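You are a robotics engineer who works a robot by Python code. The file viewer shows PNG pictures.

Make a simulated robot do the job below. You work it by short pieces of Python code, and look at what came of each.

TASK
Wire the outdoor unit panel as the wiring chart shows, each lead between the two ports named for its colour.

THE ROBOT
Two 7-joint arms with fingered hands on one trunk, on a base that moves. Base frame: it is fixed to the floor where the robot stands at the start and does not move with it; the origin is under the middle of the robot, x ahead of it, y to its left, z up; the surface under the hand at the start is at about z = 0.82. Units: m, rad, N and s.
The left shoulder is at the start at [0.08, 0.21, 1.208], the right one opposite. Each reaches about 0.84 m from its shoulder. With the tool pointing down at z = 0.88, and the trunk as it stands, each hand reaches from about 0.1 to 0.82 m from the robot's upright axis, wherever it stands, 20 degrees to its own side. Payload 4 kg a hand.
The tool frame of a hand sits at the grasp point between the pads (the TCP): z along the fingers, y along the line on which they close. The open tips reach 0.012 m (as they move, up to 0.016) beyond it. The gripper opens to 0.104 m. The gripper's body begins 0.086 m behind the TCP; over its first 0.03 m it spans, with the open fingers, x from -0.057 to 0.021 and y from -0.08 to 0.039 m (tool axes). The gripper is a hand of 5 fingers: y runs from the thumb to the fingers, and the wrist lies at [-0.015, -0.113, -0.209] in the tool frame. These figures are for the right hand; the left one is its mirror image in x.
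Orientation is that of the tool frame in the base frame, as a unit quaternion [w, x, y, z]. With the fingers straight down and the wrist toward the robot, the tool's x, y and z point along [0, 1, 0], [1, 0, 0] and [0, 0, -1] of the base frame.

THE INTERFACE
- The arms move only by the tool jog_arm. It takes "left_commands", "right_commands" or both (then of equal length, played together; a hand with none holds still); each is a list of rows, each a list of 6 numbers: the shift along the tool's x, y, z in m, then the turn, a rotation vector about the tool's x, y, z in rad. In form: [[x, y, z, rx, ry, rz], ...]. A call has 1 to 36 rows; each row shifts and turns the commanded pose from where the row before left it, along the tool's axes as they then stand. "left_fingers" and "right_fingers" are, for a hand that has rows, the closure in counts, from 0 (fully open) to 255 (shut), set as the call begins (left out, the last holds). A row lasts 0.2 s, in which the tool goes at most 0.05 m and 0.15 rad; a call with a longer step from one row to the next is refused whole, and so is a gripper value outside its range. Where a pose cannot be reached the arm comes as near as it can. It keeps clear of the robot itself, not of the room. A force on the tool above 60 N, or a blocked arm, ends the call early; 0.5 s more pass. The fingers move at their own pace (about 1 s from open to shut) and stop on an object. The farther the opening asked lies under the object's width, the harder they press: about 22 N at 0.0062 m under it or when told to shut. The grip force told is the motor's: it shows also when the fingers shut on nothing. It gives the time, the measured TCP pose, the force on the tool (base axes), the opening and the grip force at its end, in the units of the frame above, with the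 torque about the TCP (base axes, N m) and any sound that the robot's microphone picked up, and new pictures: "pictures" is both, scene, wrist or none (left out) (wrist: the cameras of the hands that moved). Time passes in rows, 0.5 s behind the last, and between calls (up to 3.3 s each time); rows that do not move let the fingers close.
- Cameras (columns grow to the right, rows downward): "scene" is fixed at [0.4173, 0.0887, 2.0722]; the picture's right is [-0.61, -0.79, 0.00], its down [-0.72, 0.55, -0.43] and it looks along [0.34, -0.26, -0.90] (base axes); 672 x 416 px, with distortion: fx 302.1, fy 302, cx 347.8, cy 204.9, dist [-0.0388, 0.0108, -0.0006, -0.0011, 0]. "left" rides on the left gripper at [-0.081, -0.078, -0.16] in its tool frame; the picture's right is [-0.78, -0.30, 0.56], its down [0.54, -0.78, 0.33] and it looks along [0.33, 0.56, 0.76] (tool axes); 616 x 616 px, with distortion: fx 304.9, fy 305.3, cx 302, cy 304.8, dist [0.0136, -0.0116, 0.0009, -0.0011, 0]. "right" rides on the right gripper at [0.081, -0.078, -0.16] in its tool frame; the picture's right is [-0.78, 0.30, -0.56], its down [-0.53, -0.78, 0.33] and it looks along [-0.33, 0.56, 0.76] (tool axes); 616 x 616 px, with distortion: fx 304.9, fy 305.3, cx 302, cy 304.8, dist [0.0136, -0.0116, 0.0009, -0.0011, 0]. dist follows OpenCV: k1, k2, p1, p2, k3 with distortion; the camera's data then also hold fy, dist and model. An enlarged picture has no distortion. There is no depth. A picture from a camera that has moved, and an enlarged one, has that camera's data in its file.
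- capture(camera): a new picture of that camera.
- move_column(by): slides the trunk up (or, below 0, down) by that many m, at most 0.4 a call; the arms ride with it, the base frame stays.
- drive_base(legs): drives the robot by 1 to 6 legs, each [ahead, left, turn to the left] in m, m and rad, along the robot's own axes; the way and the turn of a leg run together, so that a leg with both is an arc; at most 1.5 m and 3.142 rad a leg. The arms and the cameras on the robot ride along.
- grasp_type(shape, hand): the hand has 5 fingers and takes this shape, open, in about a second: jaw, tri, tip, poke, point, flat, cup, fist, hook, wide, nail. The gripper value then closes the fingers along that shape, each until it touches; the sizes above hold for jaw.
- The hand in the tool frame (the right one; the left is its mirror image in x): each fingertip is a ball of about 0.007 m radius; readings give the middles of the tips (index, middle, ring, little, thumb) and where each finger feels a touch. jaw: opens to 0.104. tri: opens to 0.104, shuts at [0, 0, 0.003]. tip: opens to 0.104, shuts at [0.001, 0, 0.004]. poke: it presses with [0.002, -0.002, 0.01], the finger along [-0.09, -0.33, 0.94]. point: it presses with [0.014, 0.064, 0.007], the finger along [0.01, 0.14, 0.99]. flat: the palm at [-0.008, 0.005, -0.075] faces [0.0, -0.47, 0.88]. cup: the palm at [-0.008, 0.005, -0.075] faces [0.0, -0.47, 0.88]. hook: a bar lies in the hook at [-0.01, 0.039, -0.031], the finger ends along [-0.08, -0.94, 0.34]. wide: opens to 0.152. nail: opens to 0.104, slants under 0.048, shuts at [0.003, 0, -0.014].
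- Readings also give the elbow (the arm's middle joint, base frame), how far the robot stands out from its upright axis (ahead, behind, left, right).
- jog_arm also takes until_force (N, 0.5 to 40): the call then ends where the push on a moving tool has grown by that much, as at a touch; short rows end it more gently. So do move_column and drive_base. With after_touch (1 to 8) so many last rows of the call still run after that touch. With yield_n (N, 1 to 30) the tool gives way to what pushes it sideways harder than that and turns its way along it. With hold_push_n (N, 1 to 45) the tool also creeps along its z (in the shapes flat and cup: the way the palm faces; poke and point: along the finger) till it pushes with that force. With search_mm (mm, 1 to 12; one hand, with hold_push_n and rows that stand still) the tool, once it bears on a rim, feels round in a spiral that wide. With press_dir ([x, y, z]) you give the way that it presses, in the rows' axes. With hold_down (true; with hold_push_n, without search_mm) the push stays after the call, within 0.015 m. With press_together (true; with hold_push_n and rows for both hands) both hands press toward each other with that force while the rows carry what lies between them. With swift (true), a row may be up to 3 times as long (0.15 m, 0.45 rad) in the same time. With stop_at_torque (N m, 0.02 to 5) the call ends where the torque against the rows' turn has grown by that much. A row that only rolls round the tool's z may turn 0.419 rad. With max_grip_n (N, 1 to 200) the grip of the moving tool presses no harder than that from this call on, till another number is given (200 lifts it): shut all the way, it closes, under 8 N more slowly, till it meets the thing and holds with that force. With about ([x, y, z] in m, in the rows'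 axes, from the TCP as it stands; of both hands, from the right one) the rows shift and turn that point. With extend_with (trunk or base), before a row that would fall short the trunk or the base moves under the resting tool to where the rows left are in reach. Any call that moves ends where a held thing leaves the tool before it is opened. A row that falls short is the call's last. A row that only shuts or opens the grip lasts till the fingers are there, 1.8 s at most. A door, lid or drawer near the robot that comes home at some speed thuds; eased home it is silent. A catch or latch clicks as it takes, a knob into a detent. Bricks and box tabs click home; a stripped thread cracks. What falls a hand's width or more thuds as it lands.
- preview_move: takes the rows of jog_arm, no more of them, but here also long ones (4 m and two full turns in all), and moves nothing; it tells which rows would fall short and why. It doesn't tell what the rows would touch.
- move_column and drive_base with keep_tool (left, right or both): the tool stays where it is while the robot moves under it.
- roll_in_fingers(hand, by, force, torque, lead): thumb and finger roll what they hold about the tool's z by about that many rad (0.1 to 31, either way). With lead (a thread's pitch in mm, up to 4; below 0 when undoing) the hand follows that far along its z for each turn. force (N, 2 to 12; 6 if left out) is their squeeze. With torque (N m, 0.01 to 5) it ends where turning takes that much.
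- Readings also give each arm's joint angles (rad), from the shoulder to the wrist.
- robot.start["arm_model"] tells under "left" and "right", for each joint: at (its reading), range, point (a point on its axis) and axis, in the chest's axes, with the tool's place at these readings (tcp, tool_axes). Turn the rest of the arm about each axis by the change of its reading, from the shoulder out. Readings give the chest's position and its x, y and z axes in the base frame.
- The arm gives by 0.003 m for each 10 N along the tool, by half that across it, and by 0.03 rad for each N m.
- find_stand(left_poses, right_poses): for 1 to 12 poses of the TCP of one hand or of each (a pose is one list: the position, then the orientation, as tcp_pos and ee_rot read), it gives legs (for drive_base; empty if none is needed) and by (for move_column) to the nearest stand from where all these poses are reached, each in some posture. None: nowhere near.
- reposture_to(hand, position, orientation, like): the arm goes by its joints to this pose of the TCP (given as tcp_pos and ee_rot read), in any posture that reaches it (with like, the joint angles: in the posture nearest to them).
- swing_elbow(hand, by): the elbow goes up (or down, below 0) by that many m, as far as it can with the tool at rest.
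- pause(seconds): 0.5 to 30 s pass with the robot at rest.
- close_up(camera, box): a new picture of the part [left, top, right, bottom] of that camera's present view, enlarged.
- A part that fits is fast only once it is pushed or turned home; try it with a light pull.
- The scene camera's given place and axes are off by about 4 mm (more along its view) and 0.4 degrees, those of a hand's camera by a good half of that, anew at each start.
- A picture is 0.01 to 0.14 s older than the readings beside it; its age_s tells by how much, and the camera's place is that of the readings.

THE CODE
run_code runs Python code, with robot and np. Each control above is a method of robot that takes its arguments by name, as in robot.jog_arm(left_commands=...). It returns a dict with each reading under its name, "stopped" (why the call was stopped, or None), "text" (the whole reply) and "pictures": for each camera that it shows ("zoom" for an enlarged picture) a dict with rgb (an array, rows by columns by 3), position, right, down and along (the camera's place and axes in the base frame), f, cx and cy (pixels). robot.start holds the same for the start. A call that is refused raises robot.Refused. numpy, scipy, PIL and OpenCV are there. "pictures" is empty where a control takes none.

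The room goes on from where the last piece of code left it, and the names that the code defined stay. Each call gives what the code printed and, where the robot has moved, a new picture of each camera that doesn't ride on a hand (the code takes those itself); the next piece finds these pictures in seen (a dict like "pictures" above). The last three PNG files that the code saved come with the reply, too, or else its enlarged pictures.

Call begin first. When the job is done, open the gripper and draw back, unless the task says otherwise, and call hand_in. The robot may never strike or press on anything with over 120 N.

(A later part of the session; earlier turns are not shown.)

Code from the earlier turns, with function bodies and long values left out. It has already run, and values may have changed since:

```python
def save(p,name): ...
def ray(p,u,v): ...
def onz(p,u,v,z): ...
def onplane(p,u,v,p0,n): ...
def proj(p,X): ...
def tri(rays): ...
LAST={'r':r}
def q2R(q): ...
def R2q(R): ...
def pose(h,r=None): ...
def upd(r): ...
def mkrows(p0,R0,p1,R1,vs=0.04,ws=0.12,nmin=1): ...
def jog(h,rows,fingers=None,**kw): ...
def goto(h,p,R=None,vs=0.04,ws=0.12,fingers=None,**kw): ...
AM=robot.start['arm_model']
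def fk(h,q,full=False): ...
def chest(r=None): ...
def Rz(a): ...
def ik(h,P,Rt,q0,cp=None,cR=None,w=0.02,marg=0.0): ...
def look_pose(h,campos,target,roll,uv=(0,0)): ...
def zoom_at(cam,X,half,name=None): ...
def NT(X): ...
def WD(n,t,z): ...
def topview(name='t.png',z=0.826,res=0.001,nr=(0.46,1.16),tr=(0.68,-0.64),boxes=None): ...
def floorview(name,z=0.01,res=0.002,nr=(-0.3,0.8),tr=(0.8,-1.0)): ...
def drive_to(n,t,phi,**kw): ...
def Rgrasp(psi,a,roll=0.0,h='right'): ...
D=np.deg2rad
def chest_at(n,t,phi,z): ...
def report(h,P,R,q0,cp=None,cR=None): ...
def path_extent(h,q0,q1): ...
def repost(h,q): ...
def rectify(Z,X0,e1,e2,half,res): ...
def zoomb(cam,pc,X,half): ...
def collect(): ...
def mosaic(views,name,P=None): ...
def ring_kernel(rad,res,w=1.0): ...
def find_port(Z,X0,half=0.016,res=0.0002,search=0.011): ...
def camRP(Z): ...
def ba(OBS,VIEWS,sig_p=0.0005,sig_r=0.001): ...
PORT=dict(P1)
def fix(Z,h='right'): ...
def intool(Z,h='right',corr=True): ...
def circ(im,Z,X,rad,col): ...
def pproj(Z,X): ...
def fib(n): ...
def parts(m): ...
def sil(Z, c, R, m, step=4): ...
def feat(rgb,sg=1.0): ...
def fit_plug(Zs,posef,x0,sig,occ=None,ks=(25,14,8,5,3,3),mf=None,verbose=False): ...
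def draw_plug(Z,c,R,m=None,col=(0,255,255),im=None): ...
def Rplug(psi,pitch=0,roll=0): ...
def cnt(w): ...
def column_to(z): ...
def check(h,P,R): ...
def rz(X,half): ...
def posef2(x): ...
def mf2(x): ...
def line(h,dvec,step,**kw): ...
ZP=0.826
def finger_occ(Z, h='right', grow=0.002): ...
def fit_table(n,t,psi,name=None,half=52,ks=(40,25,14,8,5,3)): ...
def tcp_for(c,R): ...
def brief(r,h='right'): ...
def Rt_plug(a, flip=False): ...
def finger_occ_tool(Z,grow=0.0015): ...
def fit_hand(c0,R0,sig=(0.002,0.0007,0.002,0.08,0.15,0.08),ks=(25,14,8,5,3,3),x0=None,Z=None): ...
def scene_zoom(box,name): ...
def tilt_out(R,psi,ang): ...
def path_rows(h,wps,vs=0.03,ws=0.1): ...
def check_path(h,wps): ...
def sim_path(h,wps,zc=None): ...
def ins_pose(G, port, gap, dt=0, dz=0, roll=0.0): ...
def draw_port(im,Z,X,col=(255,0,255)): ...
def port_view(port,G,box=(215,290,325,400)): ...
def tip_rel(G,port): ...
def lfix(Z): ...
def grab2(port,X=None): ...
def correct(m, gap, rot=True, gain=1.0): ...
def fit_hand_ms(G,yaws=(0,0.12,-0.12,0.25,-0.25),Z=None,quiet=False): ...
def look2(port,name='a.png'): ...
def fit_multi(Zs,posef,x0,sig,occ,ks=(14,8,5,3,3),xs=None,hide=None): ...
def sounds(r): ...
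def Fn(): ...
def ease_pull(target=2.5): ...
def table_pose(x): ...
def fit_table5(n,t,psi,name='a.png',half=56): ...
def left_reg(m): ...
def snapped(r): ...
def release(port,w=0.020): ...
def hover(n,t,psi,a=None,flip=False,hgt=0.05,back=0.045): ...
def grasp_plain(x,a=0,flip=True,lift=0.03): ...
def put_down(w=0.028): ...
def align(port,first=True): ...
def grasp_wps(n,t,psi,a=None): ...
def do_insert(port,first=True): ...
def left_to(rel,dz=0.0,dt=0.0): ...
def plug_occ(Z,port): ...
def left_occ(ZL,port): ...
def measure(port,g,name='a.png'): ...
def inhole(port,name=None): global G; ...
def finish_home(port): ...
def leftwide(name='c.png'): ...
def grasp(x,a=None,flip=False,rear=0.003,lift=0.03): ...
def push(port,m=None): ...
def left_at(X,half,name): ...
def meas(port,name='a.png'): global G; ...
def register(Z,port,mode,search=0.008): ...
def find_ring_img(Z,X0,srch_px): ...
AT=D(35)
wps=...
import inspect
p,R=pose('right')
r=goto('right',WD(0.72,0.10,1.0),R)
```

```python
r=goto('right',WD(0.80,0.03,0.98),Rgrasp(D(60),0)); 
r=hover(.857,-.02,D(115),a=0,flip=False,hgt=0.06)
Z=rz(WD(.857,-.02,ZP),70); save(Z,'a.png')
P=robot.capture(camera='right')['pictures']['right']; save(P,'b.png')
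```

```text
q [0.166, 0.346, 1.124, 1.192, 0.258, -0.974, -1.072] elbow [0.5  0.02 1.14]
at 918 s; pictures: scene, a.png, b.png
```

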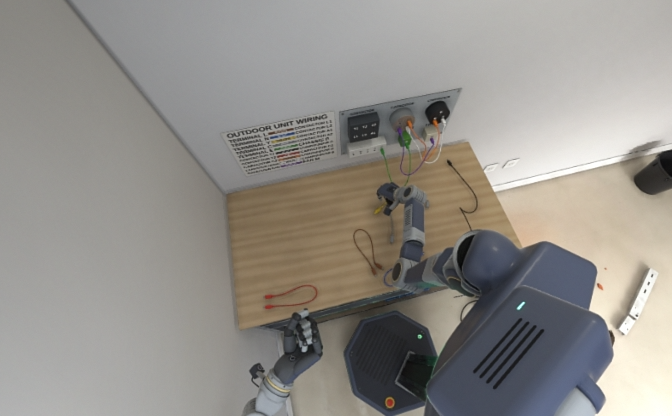

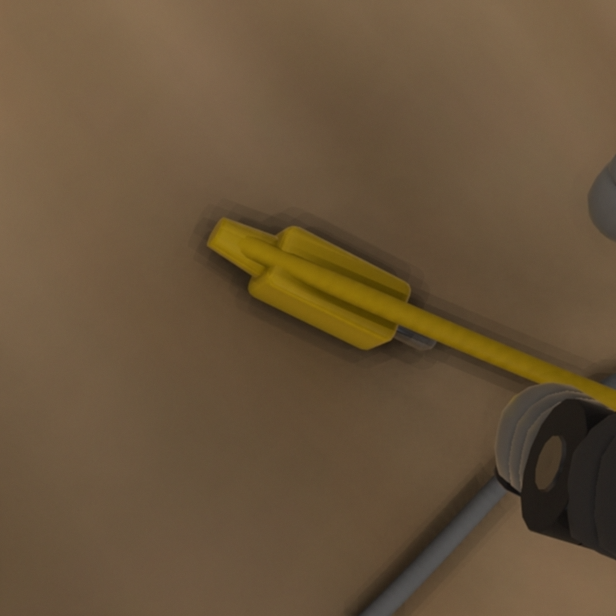

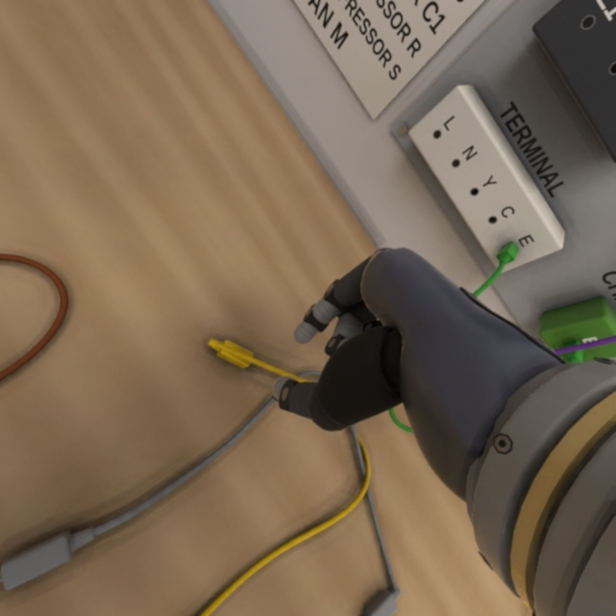

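```python
x,im=fit_table5(.857,-.024,D(-62),'a.png')
print(x)
```

```text
flat fit [ 0.8626 -0.0198] -62.2 q 0.89 | free [ 0.8625 -0.0198] [-62.1  -0.5   0.1] q 0.85
[ 0.8626 -0.0198 -1.086 ]
at 918 s; pictures: a.png
```

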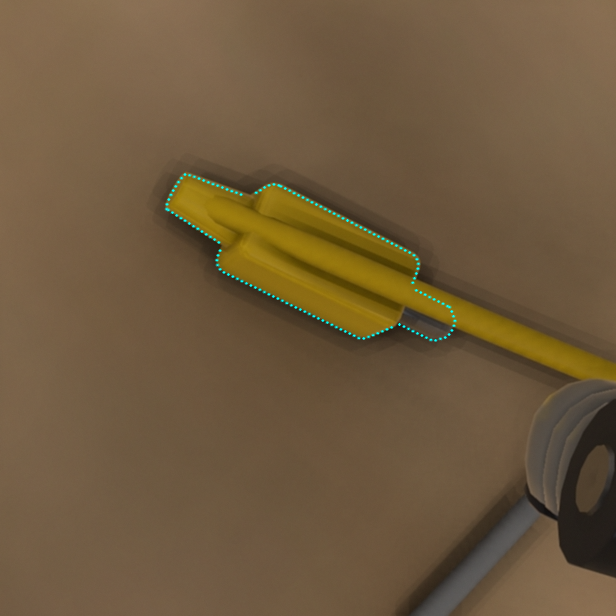

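```python
ok=grasp_plain(x,a=0,flip=True,lift=0.03); print(ok)
if ok:
    c0=np.array([.912,-.11]); rad=0.098
    for ang in (130,145,160,175,183):
        q=c0+rad*np.array([np.cos(D(ang)),np.sin(D(ang))])
        r=goto('right',WD(q[0],q[1],0.865),Rgrasp(D(ang),0),vs=0.02,ws=0.12)
    brief(r)
    P=robot.capture(camera='right')['pictures']['right']; save(P,'b.png')
    o=topview('t.png',nr=(0.6,1.05),tr=(0.1,-0.35),res=0.0006)
```

```text
STOPPED: stopped in row 10 (right hand): the force on the tool changed by as much as was asked; the commanded pose now lies on the row's line, as far along as the tool got
tcp [ 0.864  -0.0183  0.832 ] F [-1.7 -0.1  0. ] w 0.0251 gf 0.0 tips [-0.0003, 0.0199, 0.0036] [0.0001, -0.0224, 0.0031] touch None []
tcp [ 0.8621 -0.0195  0.8633] F [-0.3 -0.1  0.3] w 0.0051 gf 21.1 tips [0.0014, 0.0094, 0.0041] [-0.0006, -0.0113, 0.0033] touch [[0.0007, 0.0051, 0.0045], None, None, None, [0.0, -0.007, 0.0029]] []
True
tcp [ 0.815  -0.1149  0.8657] F [-0.3  0.4  0.1] w 0.0051 gf 22.3 tips [0.0014, 0.0094, 0.0041] [-0.0006, -0.0113, 0.0033] touch [[0.0015, 0.0056, 0.0038], None, None, None, [-0.0005, -0.0074, 0.0033]] []
at 931 s; pictures: scene, a.png, b.png, t.png
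```

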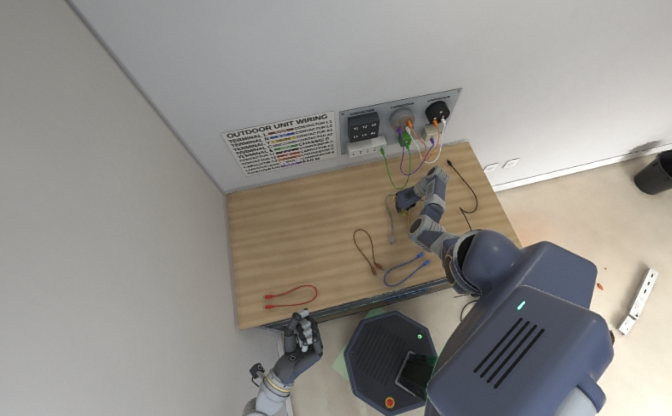

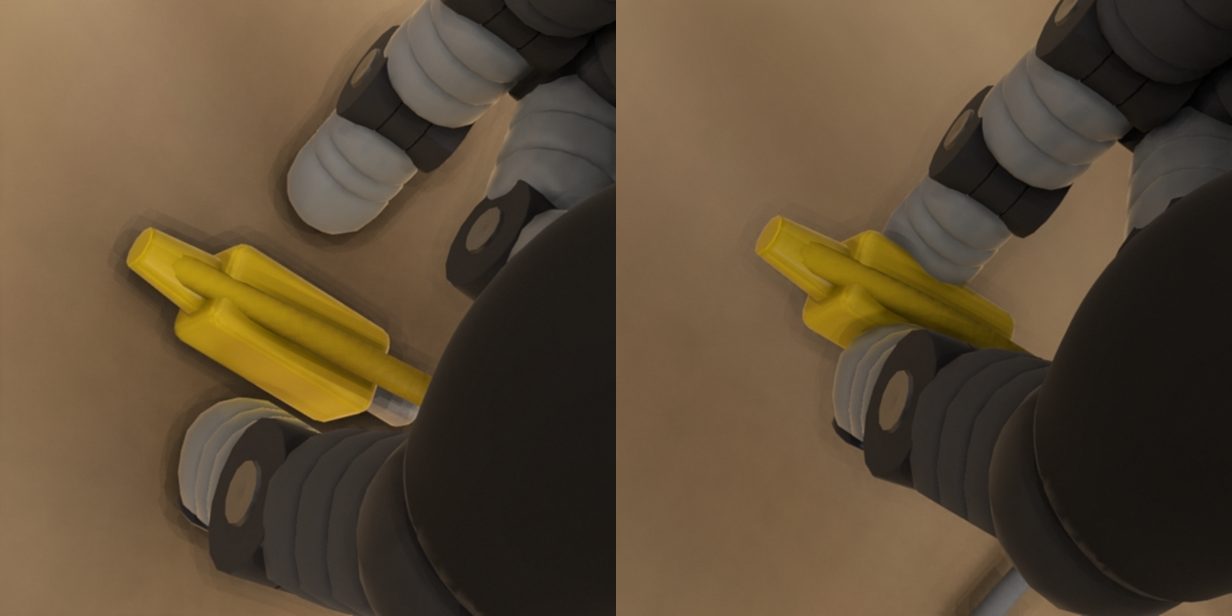

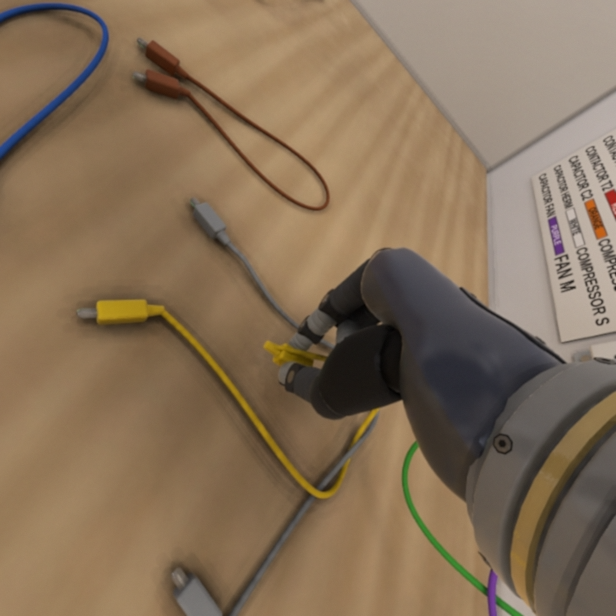

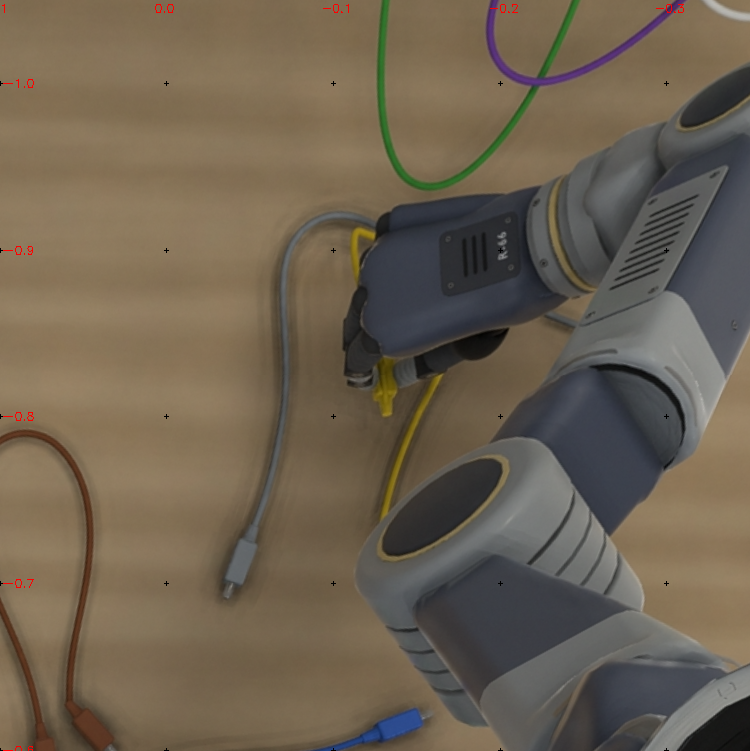

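```python
put_down(0.024)
r=goto('right',WD(0.76,0.0,0.98),Rgrasp(D(110),0)); 
r=goto('right',WD(0.72,0.10,1.0),Rgrasp(D(-20),0)); brief(r)
o=topview('t.png',nr=(0.6,1.05),tr=(0.1,-0.35),res=0.0006)
```

```text
STOPPED: stopped in row 8 (right hand): the force on the tool changed by as much as was asked; the commanded pose now lies on the row's line, as far along as the tool got
tcp [ 0.815  -0.1152  0.8325] F [ 0.  -0.9  1. ] w 0.0051 gf 22.1 tips [0.0014, 0.0094, 0.0041] [-0.0006, -0.0113, 0.0033] touch [[0.0005, 0.0051, 0.0043], None, None, None, [-0.0003, -0.0064, 0.0031]] []
tcp [0.7187 0.0995 0.9993] F [-0.3 -0.3 -0.7] w 0.0242 gf 0.0 tips [0.0002, 0.0189, 0.004] [0.0001, -0.0199, 0.0033] touch None []
at 946 s; pictures: scene, t.png
```

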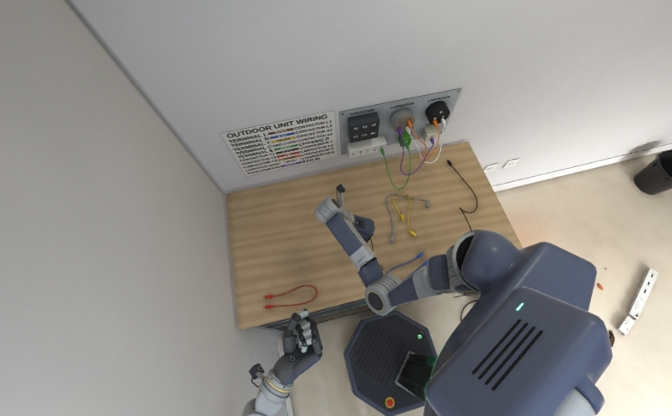

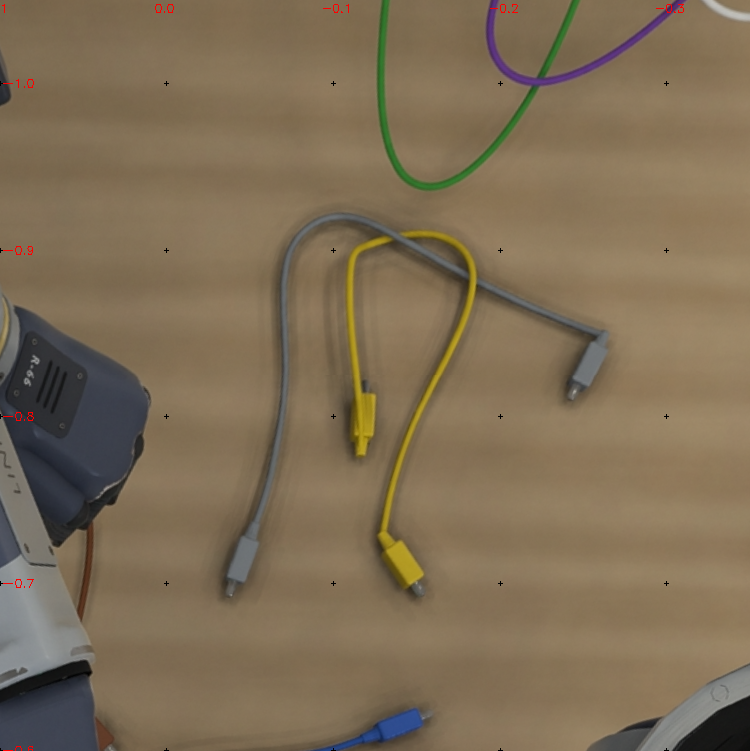

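```python
print(chest()[0], AT)
for zc in (1.30,1.36,1.43):
    print(zc); sim_path('right',[(WD(.74,0.0,.98),Rgrasp(D(60),0)),(WD(.74,-0.03,.95),Rgrasp(D(120),D(20)))]+grasp_wps(.712,-.045,D(162)),zc)
print('Yb')
for zc in (1.30,1.36,1.43):
    print(zc); sim_path('right',[(WD(.74,0.0,.98),Rgrasp(D(20),0))]+grasp_wps(.80,-.118,D(2)),zc)
```

```text
[ 0.2255 -0.0539  1.428 ] 0.6108652381980153
1.3
[-0.54  0.06  0.9   2.15 -0.56 -1.73  0.72] 0.0 0.0 [ 0.42 -0.04  1.  ] [0.63 0.04 1.19]
[-0.76 -0.36  1.73  1.9   0.97 -1.5  -0.36] 0.0 0.0 [ 0.41 -0.16  1.02] [ 0.68 -0.16  1.14]
[-1.48 -0.77  2.01  0.98  1.5  -1.72 -1.06] 0.0 0.0 [ 0.55 -0.22  1.08] [ 0.85 -0.21  1.05]
[-1.37 -0.62  1.92  1.03  1.4  -1.65 -1.12] 0.0 0.0 [ 0.51 -0.2   1.05] [ 0.8  -0.19  0.99]
1.36
[-0.64 -0.16  0.89  2.03 -0.43 -1.6   1.  ] 0.0 0.0 [ 0.41 -0.11  1.07] [0.63 0.04 1.19]
[-0.56 -0.31  1.5   1.76  0.94 -1.36 -0.52] 0.0 0.0 [ 0.39 -0.14  1.08] [ 0.68 -0.16  1.14]
[-1.56 -0.77  1.93  0.75  1.56 -1.59 -1.23] 0.0 0.0 [ 0.56 -0.21  1.14] [ 0.85 -0.21  1.05]
[-1.48 -0.64  1.87  0.77  1.49 -1.51 -1.29] 0.0 0.0 [ 0.53 -0.2   1.12] [ 0.8  -0.19  0.99]
1.43
[-0.66 -0.28  0.8   1.85 -0.4  -1.42  1.23] 0.0 0.0 [ 0.41 -0.15  1.15] [0.63 0.04 1.19]
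[-0.51 -0.36  1.33  1.56  1.01 -1.13 -0.64] 0.0 0.001 [ 0.38 -0.15  1.15] [ 0.68 -0.16  1.14]
[-1.8  -0.79  1.92  0.31  1.7  -1.49 -1.5 ] 0.0 0.001 [ 0.6  -0.18  1.22] [ 0.85 -0.21  1.05]
[-1.82 -0.69  1.92  0.24  1.7  -1.4  -1.61] 0.0 0.0 [ 0.58 -0.16  1.2 ] [ 0.8  -0.19  0.99]
Yb
1.3
[-0.46  0.37  0.85  1.89 -1.03 -1.95  1.16] 0.0 0.0 [0.45 0.04 1.02] [0.69 0.1  1.19]
[-0.17 -0.38  0.52  1.9  -0.66 -1.41  2.29] 0.0 0.0 [ 0.35 -0.15  1.03] [ 0.62 -0.01  1.05]
[-0.17 -0.2   0.62  1.62 -0.73 -1.23  2.28] 0.0 0.0 [ 0.38 -0.11  1.01] [ 0.66 -0.01  0.99]
1.36
[-0.54  0.23  0.91  1.79 -0.87 -1.87  1.36] 0.0 0.0 [0.43 0.01 1.07] [0.69 0.1  1.19]
[-0.28 -0.39  0.54  1.7  -0.68 -1.31  2.48] 0.0 0.0 [ 0.36 -0.16  1.09] [ 0.62 -0.01  1.05]
[-0.27 -0.18  0.7   1.39 -0.8  -1.1   2.45] 0.0 0.0 [ 0.39 -0.11  1.07] [ 0.66 -0.01  0.99]
1.43
[-0.6   0.12  0.93  1.62 -0.75 -1.73  1.58] 0.0 0.0 [ 0.42 -0.03  1.13] [0.69 0.1  1.19]
[-0.41 -0.35  0.6   1.42 -0.72 -1.19  2.68] 0.0 0.0 [ 0.38 -0.16  1.15] [ 0.62 -0.01  1.05]
[-0.31 -0.07  0.82  1.08 -0.99 -0.92  2.63] 0.0 0.0 [ 0.4  -0.08  1.13] [ 0.66 -0.01  0.99]
at 946 s; pictures: none, as the robot has not moved
```

```python
column_to(1.37)
r=goto('right',WD(.74,0.0,.98),Rgrasp(D(60),0))
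r=goto('right',WD(.73,-0.03,.95),Rgrasp(D(120),D(20)))
r=hover(.714,-.044,D(162),back=0.035)
x,im=fit_table5(.714,-.044,D(162),'a.png'); print(x)
P=robot.capture(camera='right')['pictures']['right']; save(P,'b.png')
```

```text
q [-1.524, -0.906, 1.466, 0.742, 1.977, -1.405, -1.281] elbow [ 0.58 -0.24  1.19]
flat fit [ 0.7163 -0.0384] 162.4 q 0.85 | free [ 0.7164 -0.0387] [161.4  -2.7   2.3] q 0.89
[ 0.7163 -0.0384  2.8345]
at 955 s; pictures: scene, a.png, b.png
```

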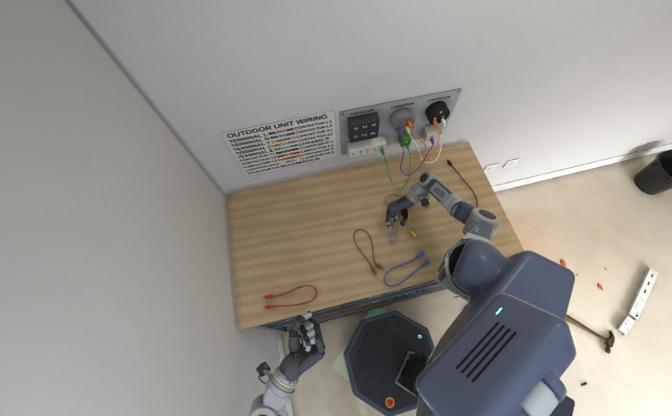

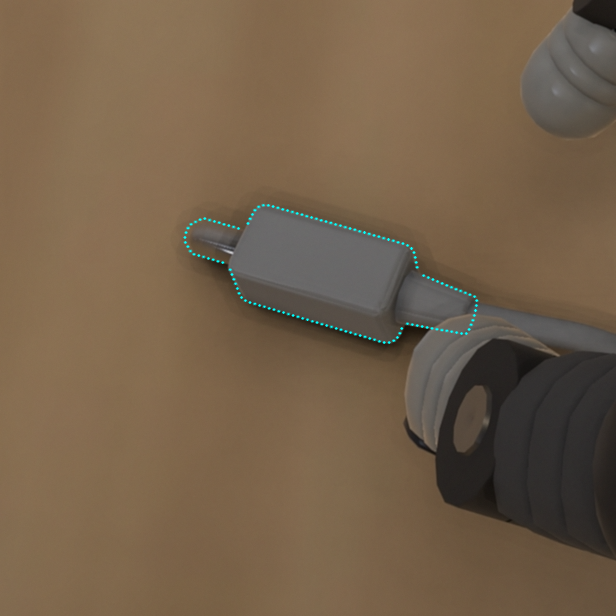

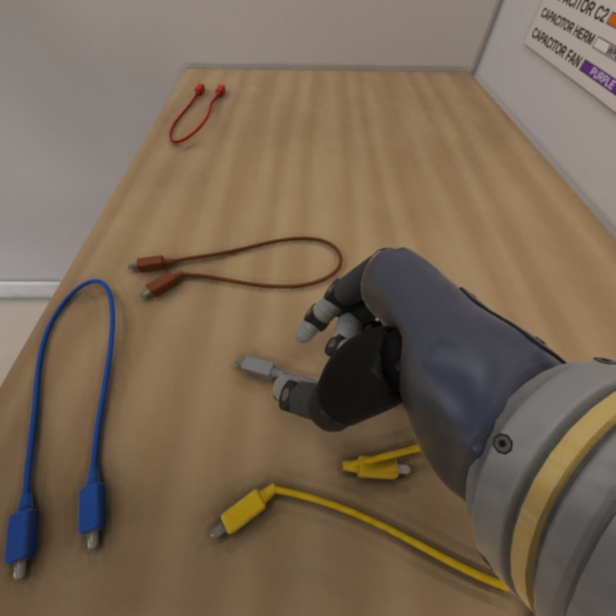

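```python
G=grasp(x); print(G)
print(LAST['r']['right_joint angles'])
```

```text
STOPPED: stopped in row 7 (right hand): the force on the tool changed by as much as was asked; the commanded pose now lies on the row's line, as far along as the tool got
tcp [ 0.7217 -0.0382  0.8322] F [-0.9  0.3 -0.3] w 0.0254 gf 0.1 tips [-0.0008, 0.02, 0.0041] [-0.0002, -0.0212, 0.0033] touch None []
before closing: ahead of pinch 1.3 side -1.4 dpsi 0.1 q 0.55
tcp [ 0.7212 -0.039   0.8621] F [ 0.6 -0.3 -0.5] w 0.0058 gf 21.9 tips [0.0011, 0.007, 0.0048] [0.0, -0.0145, 0.0016] touch [[0.001, 0.0035, 0.0045], None, None, None, [0.0004, -0.0087, 0.0028]] []
hand: c [ 1.5 -2.4  5.1] roll,pitch(dn),yaw [1.2 9.4 2.8] q 0.84
(array([ 0.0015, -0.0024,  0.0051]), array([[ 0.7136, -0.0243,  0.7002],
       [-0.0499, -0.9986,  0.0162],
       [ 0.6988, -0.0465, -0.7138]]))
[-1.447, -0.846, 1.419, 0.845, 1.918, -1.353, -1.253]
at 964 s; pictures: scene, a.png
```

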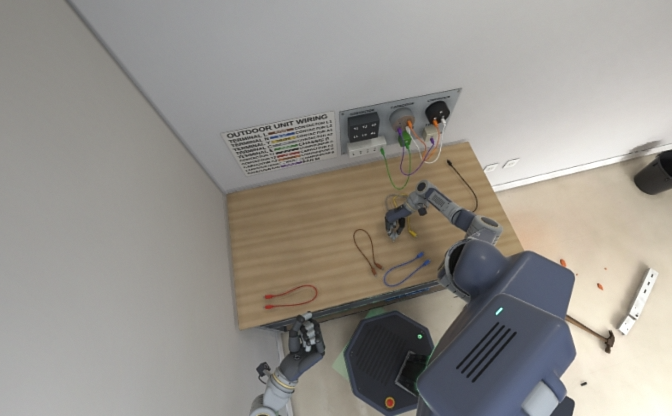

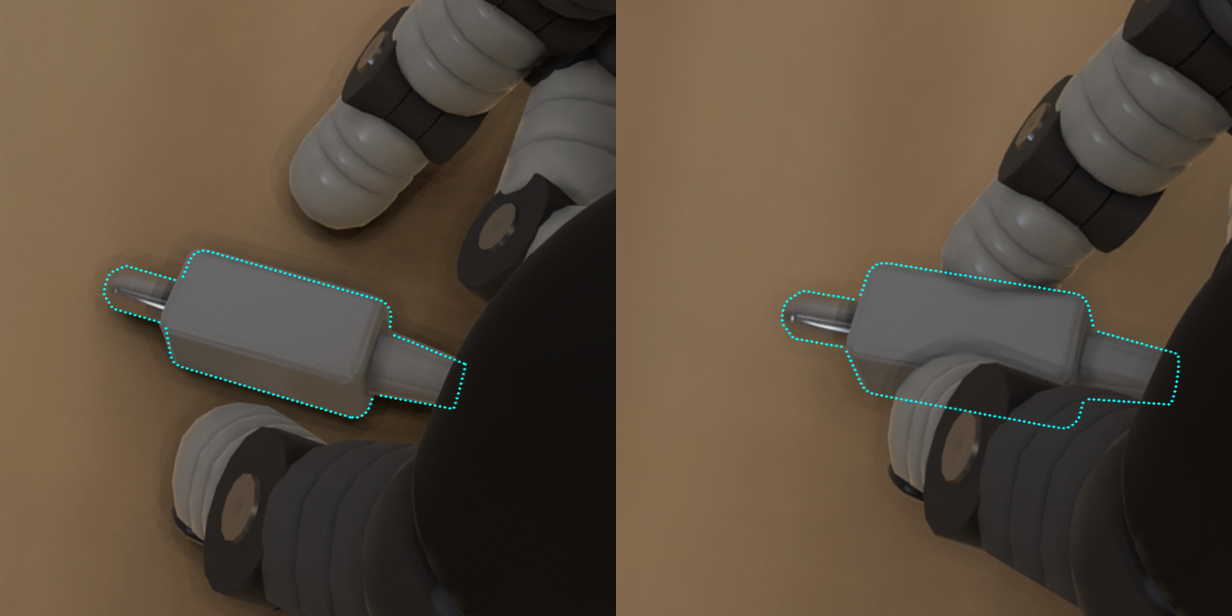

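```python
wps=[(WD(.73,-.05,.95),Rgrasp(D(140),AT)),(WD(.76,-.08,1.04),Rgrasp(D(110),AT)),(WD(.78,-.10,1.10),Rgrasp(D(90),AT))]
sim_path('right',wps)
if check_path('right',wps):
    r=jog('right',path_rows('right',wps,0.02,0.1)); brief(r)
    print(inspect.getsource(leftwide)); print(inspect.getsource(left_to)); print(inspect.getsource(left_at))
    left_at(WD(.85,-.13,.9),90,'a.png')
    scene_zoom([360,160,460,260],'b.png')
```

```text
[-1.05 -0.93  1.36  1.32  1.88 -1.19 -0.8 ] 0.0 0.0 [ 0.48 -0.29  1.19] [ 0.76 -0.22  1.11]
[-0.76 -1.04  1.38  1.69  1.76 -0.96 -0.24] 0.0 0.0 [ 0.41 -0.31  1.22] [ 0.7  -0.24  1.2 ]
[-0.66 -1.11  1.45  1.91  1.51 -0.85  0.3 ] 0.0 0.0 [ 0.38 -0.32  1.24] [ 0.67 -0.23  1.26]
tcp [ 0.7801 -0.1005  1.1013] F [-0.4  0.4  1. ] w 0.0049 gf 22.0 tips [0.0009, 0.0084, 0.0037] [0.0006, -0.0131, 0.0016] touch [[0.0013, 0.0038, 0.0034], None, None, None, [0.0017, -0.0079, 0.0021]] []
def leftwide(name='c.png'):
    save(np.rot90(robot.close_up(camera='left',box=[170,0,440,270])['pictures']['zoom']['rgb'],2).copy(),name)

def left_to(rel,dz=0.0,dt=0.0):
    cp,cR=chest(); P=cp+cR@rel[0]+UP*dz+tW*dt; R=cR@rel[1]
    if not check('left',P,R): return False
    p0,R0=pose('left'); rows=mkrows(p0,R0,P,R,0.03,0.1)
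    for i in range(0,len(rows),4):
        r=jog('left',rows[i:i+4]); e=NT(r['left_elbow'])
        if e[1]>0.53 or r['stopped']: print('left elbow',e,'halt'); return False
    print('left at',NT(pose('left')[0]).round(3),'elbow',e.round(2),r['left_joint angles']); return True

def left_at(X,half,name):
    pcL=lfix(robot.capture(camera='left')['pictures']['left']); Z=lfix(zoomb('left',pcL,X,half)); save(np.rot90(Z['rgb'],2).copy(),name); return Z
at 968 s; pictures: scene, a.png, b.png
```

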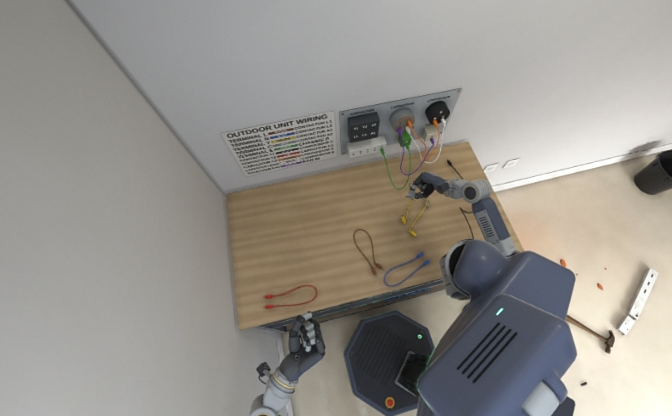

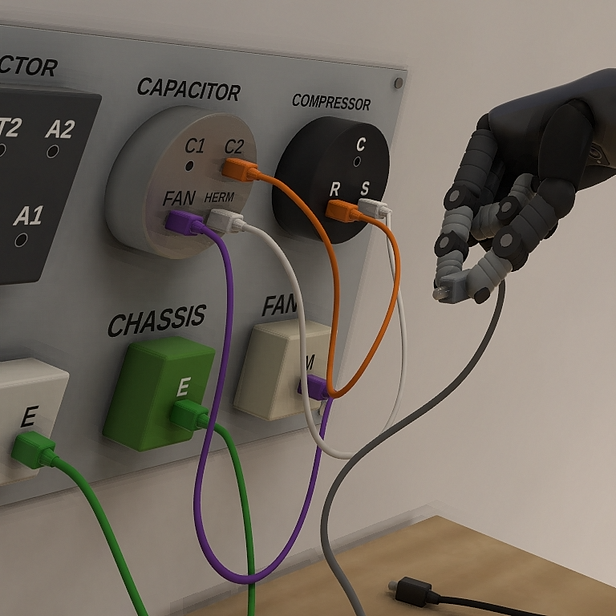

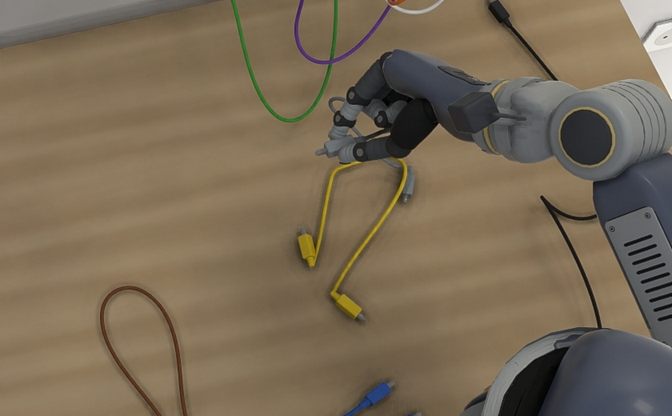

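```python
wps=[(WD(.78,-.08,1.17),Rgrasp(D(85),AT)),(WD(.78,-.06,1.21),Rgrasp(D(80),AT))]
sim_path('right',wps)
if check_path('right',wps):
    r=jog('right',path_rows('right',wps,0.015,0.1)); brief(r)
    P=robot.capture(camera='left')['pictures']['left']; save(np.rot90(P['rgb'],2).copy(),'a.png')
    scene_zoom([360,160,460,260],'b.png')
    P=robot.capture(camera='right')['pictures']['right']; save(P,'c.png')
```

```text
[-0.74 -1.01  1.76  2.07  1.33 -1.14  0.61] 0.0 0.0 [ 0.4  -0.3   1.21] [ 0.66 -0.2   1.33]
[-0.83 -1.1   1.86  2.17  1.27 -1.2   0.9 ] 0.0 0.0 [ 0.43 -0.32  1.23] [ 0.65 -0.17  1.37]
tcp [ 0.7789 -0.0598  1.2093] F [-0.5 -0.1 -0.2] w 0.0047 gf 21.8 tips [0.0009, 0.0084, 0.0037] [0.0006, -0.0131, 0.0016] touch [[0.0002, 0.004, 0.0045], None, None, None, [0.0019, -0.0077, 0.0034]] []
at 972 s; pictures: scene, a.png, b.png, c.png
```

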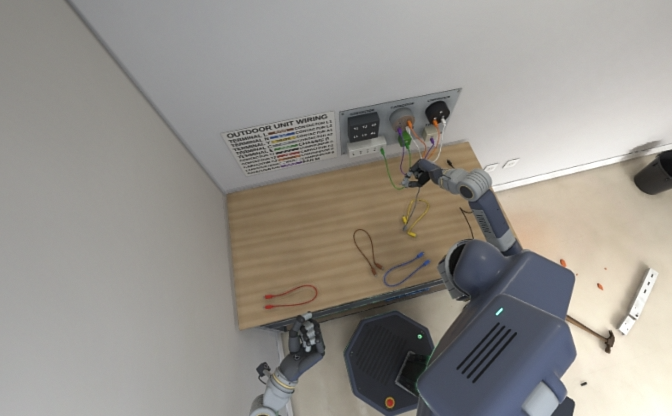

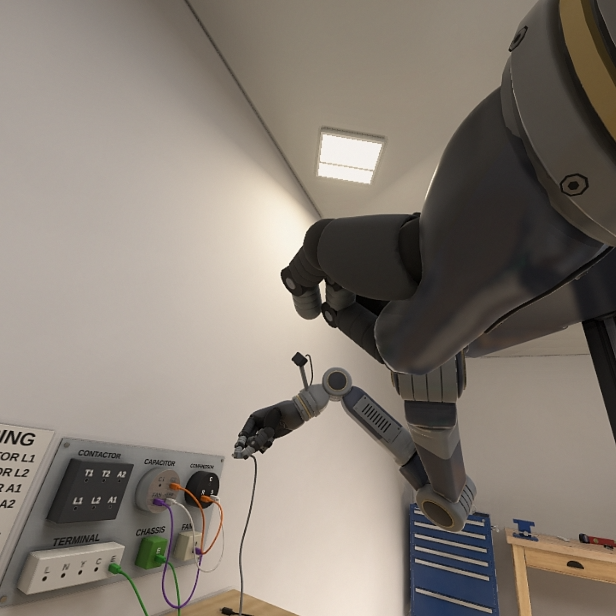

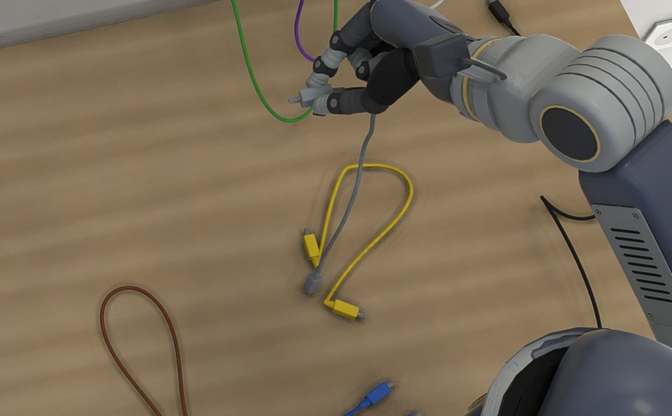

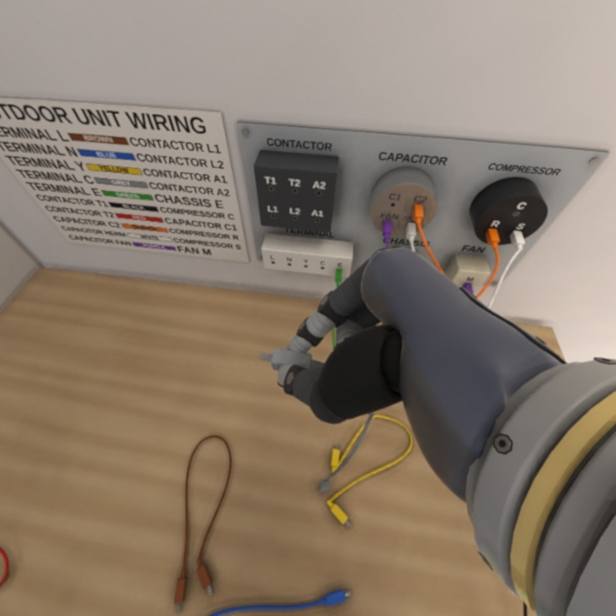

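```python
print(PORT['tC'], NT(pose('left')[0]), NT(LAST['r']['left_elbow']))
def lay_wps(port,psif,L=0.40,ztop=1.25):
    tp=NT(PORT[port])[1] if len(PORT[port])==3 else None
    d=np.array([np.cos(psif),np.sin(psif)]); E=np.array([1.05,tp]); zp=NT(PORT[port])[2]
    out=[]
    for s,z,ps in ((L,ztop,25),(L-0.03,1.19,15),(L-0.11,1.12,10),(L-0.21,1.04,5),(L-0.30,0.985,0)):
        q=E+d*s; out.append((WD(q[0],q[1],z),Rgrasp(D(ps),AT)))
    out.append((WD(1.02,tp,zp+0.005),Rgrasp(0,AT)))
    return out
try:
    W=lay_wps('tC',D(132))
    for P,R in W: print(NT(P).round(3))
    for zc in (1.37,1.30,1.24):
        print(zc); sim_path('right',[(WD(.78,0.05,1.26),Rgrasp(D(55),AT))]+W,zc)
except Exception as e: print(repr(e))
```

```text
[ 0.978  -0.488   0.9604] [0.4499 0.3274 1.3236] [0.0038 0.3834 1.1386]
[0.782 0.234 1.25 ]
[0.802 0.212 1.19 ]
[0.856 0.152 1.12 ]
[0.923 0.078 1.04 ]
[0.983 0.011 0.985]
[ 1.02  -0.063  0.965]
1.37
[-1.7  -1.15  2.1   2.34  0.64 -1.97  1.89] 0.0 0.0 [ 0.64 -0.23  1.24] [0.61 0.01 1.42]
[-1.87 -1.15  1.72  2.23  0.4  -1.71  2.54] 0.089 0.528 [ 0.66 -0.2   1.25] [0.62 0.08 1.36]
[-1.87 -1.15  1.6   2.13  0.4  -1.75  2.73] 0.084 0.497 [ 0.66 -0.2   1.25] [0.64 0.09 1.33]
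[-1.87 -0.89  1.57  1.94  0.07 -1.79  2.64] 0.059 0.348 [ 0.63 -0.18  1.18] [0.67 0.11 1.26]
[-1.87 -0.88  1.57  1.61  0.05 -1.66  2.67] 0.037 0.221 [ 0.63 -0.18  1.18] [0.74 0.1  1.2 ]
[-1.87 -0.91  1.57  1.32  0.1  -1.46  2.7 ] 0.032 0.189 [ 0.63 -0.18  1.19] [0.81 0.06 1.15]
[-1.87 -0.97  1.57  1.1   0.15 -1.31  2.66] 0.021 0.118 [ 0.64 -0.19  1.2 ] [0.86 0.01 1.13]
1.3
[-1.76 -1.15  2.4   2.31  0.74 -2.01  1.71] 0.017 0.118 [ 0.65 -0.21  1.16] [ 0.61 -0.02  1.39]
[-1.87 -1.15  1.9   2.27  0.43 -1.73  2.41] 0.101 0.603 [ 0.66 -0.2   1.17] [0.61 0.06 1.32]
[-1.87 -1.15  1.77  2.2   0.41 -1.81  2.6 ] 0.094 0.554 [ 0.66 -0.2   1.17] [0.63 0.08 1.3 ]
[-1.87 -1.15  1.67  2.02  0.37 -1.84  2.67] 0.066 0.387 [ 0.66 -0.2   1.18] [0.68 0.09 1.26]
[-1.87 -1.13  1.57  1.72  0.33 -1.74  2.72] 0.04 0.237 [ 0.66 -0.2   1.17] [0.75 0.09 1.2 ]
[-1.87 -1.08  1.57  1.43  0.27 -1.59  2.69] 0.03 0.178 [ 0.66 -0.19  1.16] [0.81 0.06 1.15]
[-1.87 -1.12  1.57  1.21  0.29 -1.46  2.62] 0.015 0.09 [ 0.66 -0.2   1.17] [0.86 0.02 1.13]
1.24
[-1.83 -1.15  2.57  2.29  0.71 -2.01  1.61] 0.038 0.223 [ 0.66 -0.19  1.1 ] [ 0.61 -0.03  1.35]
[-1.87 -1.15  2.04  2.3   0.45 -1.72  2.31] 0.115 0.683 [ 0.66 -0.19  1.11] [0.61 0.04 1.28]
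[-1.87 -1.15  1.92  2.24  0.41 -1.82  2.48] 0.105 0.62 [ 0.66 -0.2   1.11] [0.62 0.06 1.26]
[-1.87 -1.15  1.82  2.08  0.36 -1.89  2.55] 0.075 0.437 [ 0.66 -0.2   1.11] [0.67 0.08 1.24]
[-1.87 -1.15  1.71  1.8   0.32 -1.83  2.6 ] 0.044 0.26 [ 0.66 -0.2   1.12] [0.74 0.08 1.19]
[-1.87 -1.15  1.67  1.51  0.31 -1.69  2.62] 0.03 0.181 [ 0.66 -0.2   1.12] [0.81 0.06 1.14]
[-1.87 -1.15  1.71  1.29  0.28 -1.59  2.51] 0.014 0.082 [ 0.66 -0.2   1.12] [0.87 0.03 1.13]
at 972 s; pictures: none, as the robot has not moved
```

```python
r=upd(robot.swing_elbow(hand='right',by=-0.12)); print(r['right_joint angles'],NT(r['right_elbow']).round(2), r['stopped'])
def lay_wps(port,psif,L=0.40,ztop=1.25,pss=(55,45,30,15,5)):
    tp=NT(PORT[port])[1]
    d=np.array([np.cos(psif),np.sin(psif)]); E=np.array([1.05,tp]); zp=NT(PORT[port])[2]
    out=[]
    for s,z,ps in zip((L,L-0.03,L-0.11,L-0.21,L-0.30),(ztop,1.19,1.12,1.04,0.985),pss):
        q=E+d*s; out.append((WD(q[0],q[1],z),Rgrasp(D(ps),AT)))
    out.append((WD(1.02,tp,zp+0.005),Rgrasp(0,AT)))
    return out
W=[(WD(.80,0.05,1.25),Rgrasp(D(70),AT))]+lay_wps('tC',D(128),ztop=1.24)
for zc in (1.43,1.37):
    print(zc); sim_path('right',W,zc)
print(check_path('right',W))
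```

```text
[-1.318, -0.567, 2.55, 2.182, 0.96, -1.766, 0.618] [ 0.49 -0.18  1.11] None
1.43
[-1.68 -0.5   2.3   2.27  0.38 -1.69  1.07] 0.0 0.0 [ 0.53 -0.15  1.16] [ 0.65 -0.04  1.41]
[-1.87 -1.08  1.57  2.09  0.28 -1.39  2.24] 0.05 0.286 [ 0.66 -0.19  1.29] [0.65 0.1  1.37]
[-1.87 -0.71  1.57  2.   -0.11 -1.48  2.17] 0.045 0.263 [ 0.6  -0.16  1.2 ] [0.64 0.12 1.31]
[-1.87 -0.69  1.57  1.79 -0.17 -1.52  2.35] 0.033 0.198 [ 0.59 -0.16  1.2 ] [0.68 0.12 1.26]
[-1.87 -0.73  1.57  1.47 -0.12 -1.44  2.56] 0.029 0.167 [ 0.6  -0.16  1.21] [0.75 0.1  1.2 ]
[-1.87 -0.8   1.57  1.19 -0.03 -1.27  2.68] 0.034 0.185 [ 0.61 -0.17  1.22] [0.8  0.05 1.16]
[-1.87 -0.86  1.57  0.99  0.05 -1.16  2.7 ] 0.029 0.151 [ 0.63 -0.18  1.24] [0.85 0.   1.14]
1.37
[-1.79 -0.8   2.43  2.26  0.57 -1.87  1.24] 0.0 0.0 [ 0.6  -0.17  1.15] [ 0.65 -0.04  1.41]
[-1.87 -1.15  1.73  2.14  0.42 -1.44  2.17] 0.057 0.33 [ 0.67 -0.2   1.25] [0.65 0.08 1.35]
[-1.87 -1.15  1.6   2.08  0.34 -1.49  2.35] 0.052 0.307 [ 0.67 -0.2   1.25] [0.65 0.09 1.32]
[-1.87 -0.95  1.57  1.9   0.1  -1.6   2.42] 0.039 0.233 [ 0.64 -0.18  1.2 ] [0.68 0.11 1.26]
[-1.87 -0.88  1.57  1.6   0.04 -1.56  2.55] 0.029 0.172 [ 0.63 -0.18  1.18] [0.75 0.1  1.2 ]
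[-1.87 -0.91  1.57  1.31  0.08 -1.41  2.65] 0.029 0.165 [ 0.63 -0.18  1.19] [0.81 0.06 1.15]
[-1.87 -0.97  1.57  1.1   0.15 -1.32  2.66] 0.02 0.115 [ 0.64 -0.18  1.2 ] [0.86 0.01 1.13]
right hand would fall short: row 2, 3, 4, 5, 6, 7, 8 (row 2: joint 1, 2 at its end (1 is at the shoulder); short by 0.026 m and 0.035 rad; another posture of the arm reaches the last pose; with extend_with the robot looks for a place from which the rows are in reach)
False
at 974 s; pictures: scene
```

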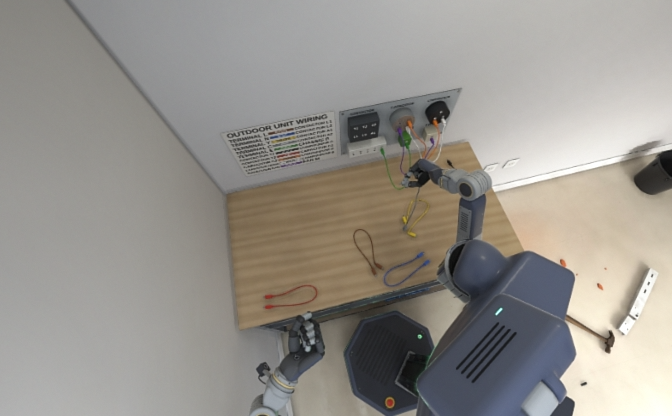

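```python
print(np.array(AM['right']['range']).T)
def sols(h,P,R,zc=None,N=30,seed=0):
    rng=np.random.default_rng(seed); lo,hi=np.array(AM[h]['range']).T
    cp,cR=chest(); cp=cp.copy()
    if zc: cp[2]=zc
    out=[]
    for i in range(N):
        q0=lo+(hi-lo)*(0.15+0.7*rng.random(7))
        q,e,ea,el,wr=report(h,P,R,q0,cp,cR)
        if e<0.002 and ea<0.01 and not any(np.abs(q-o[0]).max()<0.3 for o in out): out.append((q,el))
    out.sort(key=lambda o:o[0][0])
    for q,el in out: print(q.round(2),el)
    return out
print('hang'); s=sols('right',*W[1],zc=1.40)
print('now'); s=sols('right',*pose('right'))
```

```text
[[-1.8675 -1.1519 -2.5656  0.0349 -2.8623 -2.0071 -3.002 ]
 [ 1.8675  2.1642  2.5656  2.5656  2.8623  2.0071  3.002 ]]
hang
[-1.04  1.69  1.65  1.84 -1.61 -0.6   0.78] [0.34 0.23 1.44]
[-1.02  1.35  1.39  1.84  1.77  0.94 -2.32] [0.34 0.23 1.33]
[-0.94  1.09  1.15  1.85 -1.21 -1.2   0.91] [0.37 0.2  1.25]
[-0.75  0.85  0.84  1.85 -1.02 -1.46  1.03] [0.42 0.17 1.19]
[-0.69  0.81  0.74  1.84  2.17  1.51 -2.07] [0.44 0.15 1.18]
[-0.43  0.69  0.4   1.85 -0.81 -1.67  1.2 ] [0.49 0.12 1.16]
[-0.08  0.66 -0.05  1.85 -0.61 -1.82  1.37] [0.54 0.07 1.15]
[ 0.1   0.67 -0.27  1.84  2.64  1.88 -1.67] [0.57 0.05 1.15]
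[ 0.38  0.76 -0.64  1.84  2.86  1.96 -1.47] [0.62 0.02 1.17]
[ 0.38  0.76 -0.64  1.85 -0.28 -1.96  1.67] [0.62 0.02 1.17]
[ 0.72  1.14 -1.21  1.84 -2.86  1.96 -0.97] [ 0.7  -0.05  1.27]
[ 0.78  1.82 -1.76  1.84 -2.21  1.56 -0.4 ] [ 0.72 -0.07  1.48]
now
[-0.88 -0.94  1.96  2.18 -1.94  1.34 -2.3 ] [ 0.44 -0.29  1.19]
[-0.84 -1.02  1.9   2.18  1.24 -1.26  0.87] [ 0.43 -0.31  1.21]
[ 0.21  1.53  1.54  2.18 -0.74 -1.98 -1.02] [0.67 0.13 1.36]
[0.32 2.16 1.93 2.18 1.99 1.45 1.74] [0.64 0.07 1.54]
[ 1.17  0.49  0.15  2.18  0.71 -2.01  0.38] [ 0.55 -0.09  1.1 ]
[ 1.52  0.5  -0.25  2.18  0.84 -1.89  0.51] [ 0.52 -0.14  1.1 ]
[ 1.59  0.51 -0.32  2.18 -2.28  1.87 -2.61] [ 0.52 -0.15  1.1 ]
[ 1.87  0.58 -0.65  2.18  0.97 -1.74  0.63] [ 0.49 -0.19  1.11]
[ 1.87  0.58 -0.65  2.18 -2.17  1.74 -2.51] [ 0.49 -0.19  1.11]
at 974 s; pictures: none, as the robot has not moved
```

```python
def sim_joint(h,qa,qb,N=10,zc=None):
    cp,cR=chest(); cp=cp.copy()
    if zc: cp[2]=zc
    for s in np.linspace(0,1,N+1):
        q=np.array(qa)*(1-s)+np.array(qb)*s
        a,b,pts=fk(h,q,True); P=cp+cR@a; R=cR@b
        cam=P+R@np.array([0.081 if h=='right' else -0.081,-0.078,-0.16])
        print('%.1f'%s,'tcp',NT(P).round(2),'z',NT(R[:,2]).round(1),'x',NT(R[:,0]).round(1),'elbow',NT(cp+cR@pts[3]).round(2),'wrist',NT(cp+cR@pts[5]).round(2),'cam',NT(cam).round(2))
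qb=[-0.94,1.09,1.15,1.85,-1.21,-1.2,0.91]
sim_joint('right',LAST['r']['right_joint angles'],qb)
print(); sim_joint('right',[-0.84,-1.02,1.9,2.18,1.24,-1.26,0.87],qb)
print(chest()[0], NT(chest()[0]))
```

```text
0.0 tcp [ 0.78 -0.06  1.21] z [ 0.1  0.6 -0.8] x [0.1 0.8 0.6] elbow [ 0.5  -0.18  1.11] wrist [ 0.64 -0.17  1.37] cam [ 0.7  -0.07  1.39]
0.1 tcp [ 0.78 -0.06  1.15] z [ 0.1  0.6 -0.8] x [0.3 0.8 0.6] elbow [ 0.47 -0.15  1.09] wrist [ 0.66 -0.15  1.33] cam [ 0.72 -0.06  1.34]
0.2 tcp [ 0.78 -0.04  1.09] z [ 0.   0.6 -0.8] x [0.4 0.7 0.5] elbow [ 0.44 -0.11  1.08] wrist [ 0.66 -0.13  1.28] cam [ 0.74 -0.04  1.28]
0.3 tcp [ 0.77 -0.01  1.04] z [-0.   0.6 -0.8] x [0.5 0.7 0.5] elbow [ 0.42 -0.07  1.07] wrist [ 0.67 -0.09  1.24] cam [ 0.75 -0.01  1.24]
0.4 tcp [0.76 0.03 1.01] z [-0.   0.6 -0.8] x [0.6 0.7 0.4] elbow [ 0.4  -0.03  1.07] wrist [ 0.66 -0.05  1.22] cam [0.75 0.03 1.21]
0.5 tcp [0.75 0.07 0.99] z [-0.1  0.5 -0.8] x [0.6 0.7 0.4] elbow [0.39 0.02 1.08] wrist [0.66 0.   1.21] cam [0.74 0.08 1.19]
0.6 tcp [0.74 0.12 1.  ] z [-0.   0.5 -0.9] x [0.6 0.7 0.4] elbow [0.37 0.06 1.1 ] wrist [0.65 0.06 1.21] cam [0.74 0.13 1.19]
0.7 tcp [0.75 0.17 1.02] z [-0.   0.5 -0.9] x [0.6 0.7 0.4] elbow [0.37 0.1  1.12] wrist [0.65 0.11 1.23] cam [0.73 0.18 1.22]
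0.8 tcp [0.76 0.21 1.07] z [ 0.1  0.5 -0.9] x [0.6 0.7 0.4] elbow [0.37 0.14 1.15] wrist [0.64 0.15 1.27] cam [0.73 0.23 1.26]
0.9 tcp [0.78 0.24 1.13] z [ 0.2  0.5 -0.9] x [0.5 0.7 0.5] elbow [0.37 0.18 1.19] wrist [0.64 0.19 1.31] cam [0.73 0.26 1.32]
1.0 tcp [0.8  0.25 1.21] z [ 0.3  0.5 -0.8] x [0.5 0.7 0.6] elbow [0.37 0.2  1.23] wrist [0.63 0.21 1.37] cam [0.72 0.28 1.39]

0.0 tcp [ 0.78 -0.06  1.21] z [ 0.1  0.6 -0.8] x [0.1 0.8 0.6] elbow [ 0.43 -0.31  1.21] wrist [ 0.64 -0.17  1.37] cam [ 0.7  -0.07  1.39]
0.1 tcp [ 0.8  -0.06  1.17] z [ 0.2  0.6 -0.8] x [0.2 0.8 0.6] elbow [ 0.43 -0.27  1.16] wrist [ 0.65 -0.16  1.33] cam [ 0.72 -0.07  1.35]
0.2 tcp [ 0.81 -0.05  1.13] z [ 0.2  0.6 -0.8] x [0.3 0.7 0.6] elbow [ 0.43 -0.22  1.12] wrist [ 0.66 -0.14  1.29] cam [ 0.73 -0.05  1.31]
0.3 tcp [ 0.82 -0.02  1.09] z [ 0.2  0.6 -0.8] x [0.4 0.7 0.6] elbow [ 0.42 -0.16  1.09] wrist [ 0.67 -0.1   1.25] cam [ 0.75 -0.02  1.27]
0.4 tcp [0.82 0.02 1.06] z [ 0.2  0.6 -0.8] x [0.4 0.7 0.6] elbow [ 0.42 -0.11  1.08] wrist [ 0.67 -0.06  1.23] cam [0.75 0.02 1.25]
0.5 tcp [0.82 0.06 1.05] z [ 0.2  0.5 -0.8] x [0.4 0.7 0.6] elbow [ 0.41 -0.05  1.07] wrist [ 0.67 -0.01  1.22] cam [0.76 0.07 1.23]
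0.6 tcp [0.82 0.11 1.05] z [ 0.2  0.5 -0.8] x [0.5 0.7 0.6] elbow [0.4  0.02 1.08] wrist [0.67 0.04 1.22] cam [0.75 0.12 1.23]
0.7 tcp [0.81 0.16 1.07] z [ 0.2  0.5 -0.8] x [0.5 0.7 0.6] elbow [0.4  0.07 1.1 ] wrist [0.66 0.1  1.24] cam [0.75 0.17 1.25]
0.8 tcp [0.81 0.2  1.1 ] z [ 0.2  0.5 -0.8] x [0.5 0.7 0.6] elbow [0.39 0.12 1.13] wrist [0.65 0.15 1.27] cam [0.74 0.22 1.28]
0.9 tcp [0.81 0.23 1.15] z [ 0.3  0.5 -0.8] x [0.5 0.7 0.6] elbow [0.38 0.17 1.17] wrist [0.64 0.18 1.32] cam [0.73 0.25 1.33]
1.0 tcp [0.8  0.25 1.21] z [ 0.3  0.5 -0.8] x [0.5 0.7 0.6] elbow [0.37 0.2  1.23] wrist [0.63 0.21 1.37] cam [0.72 0.28 1.39]
[ 0.2265 -0.0538  1.3708] [0.2294 0.0398 1.3708]
at 974 s; pictures: none, as the robot has not moved
```

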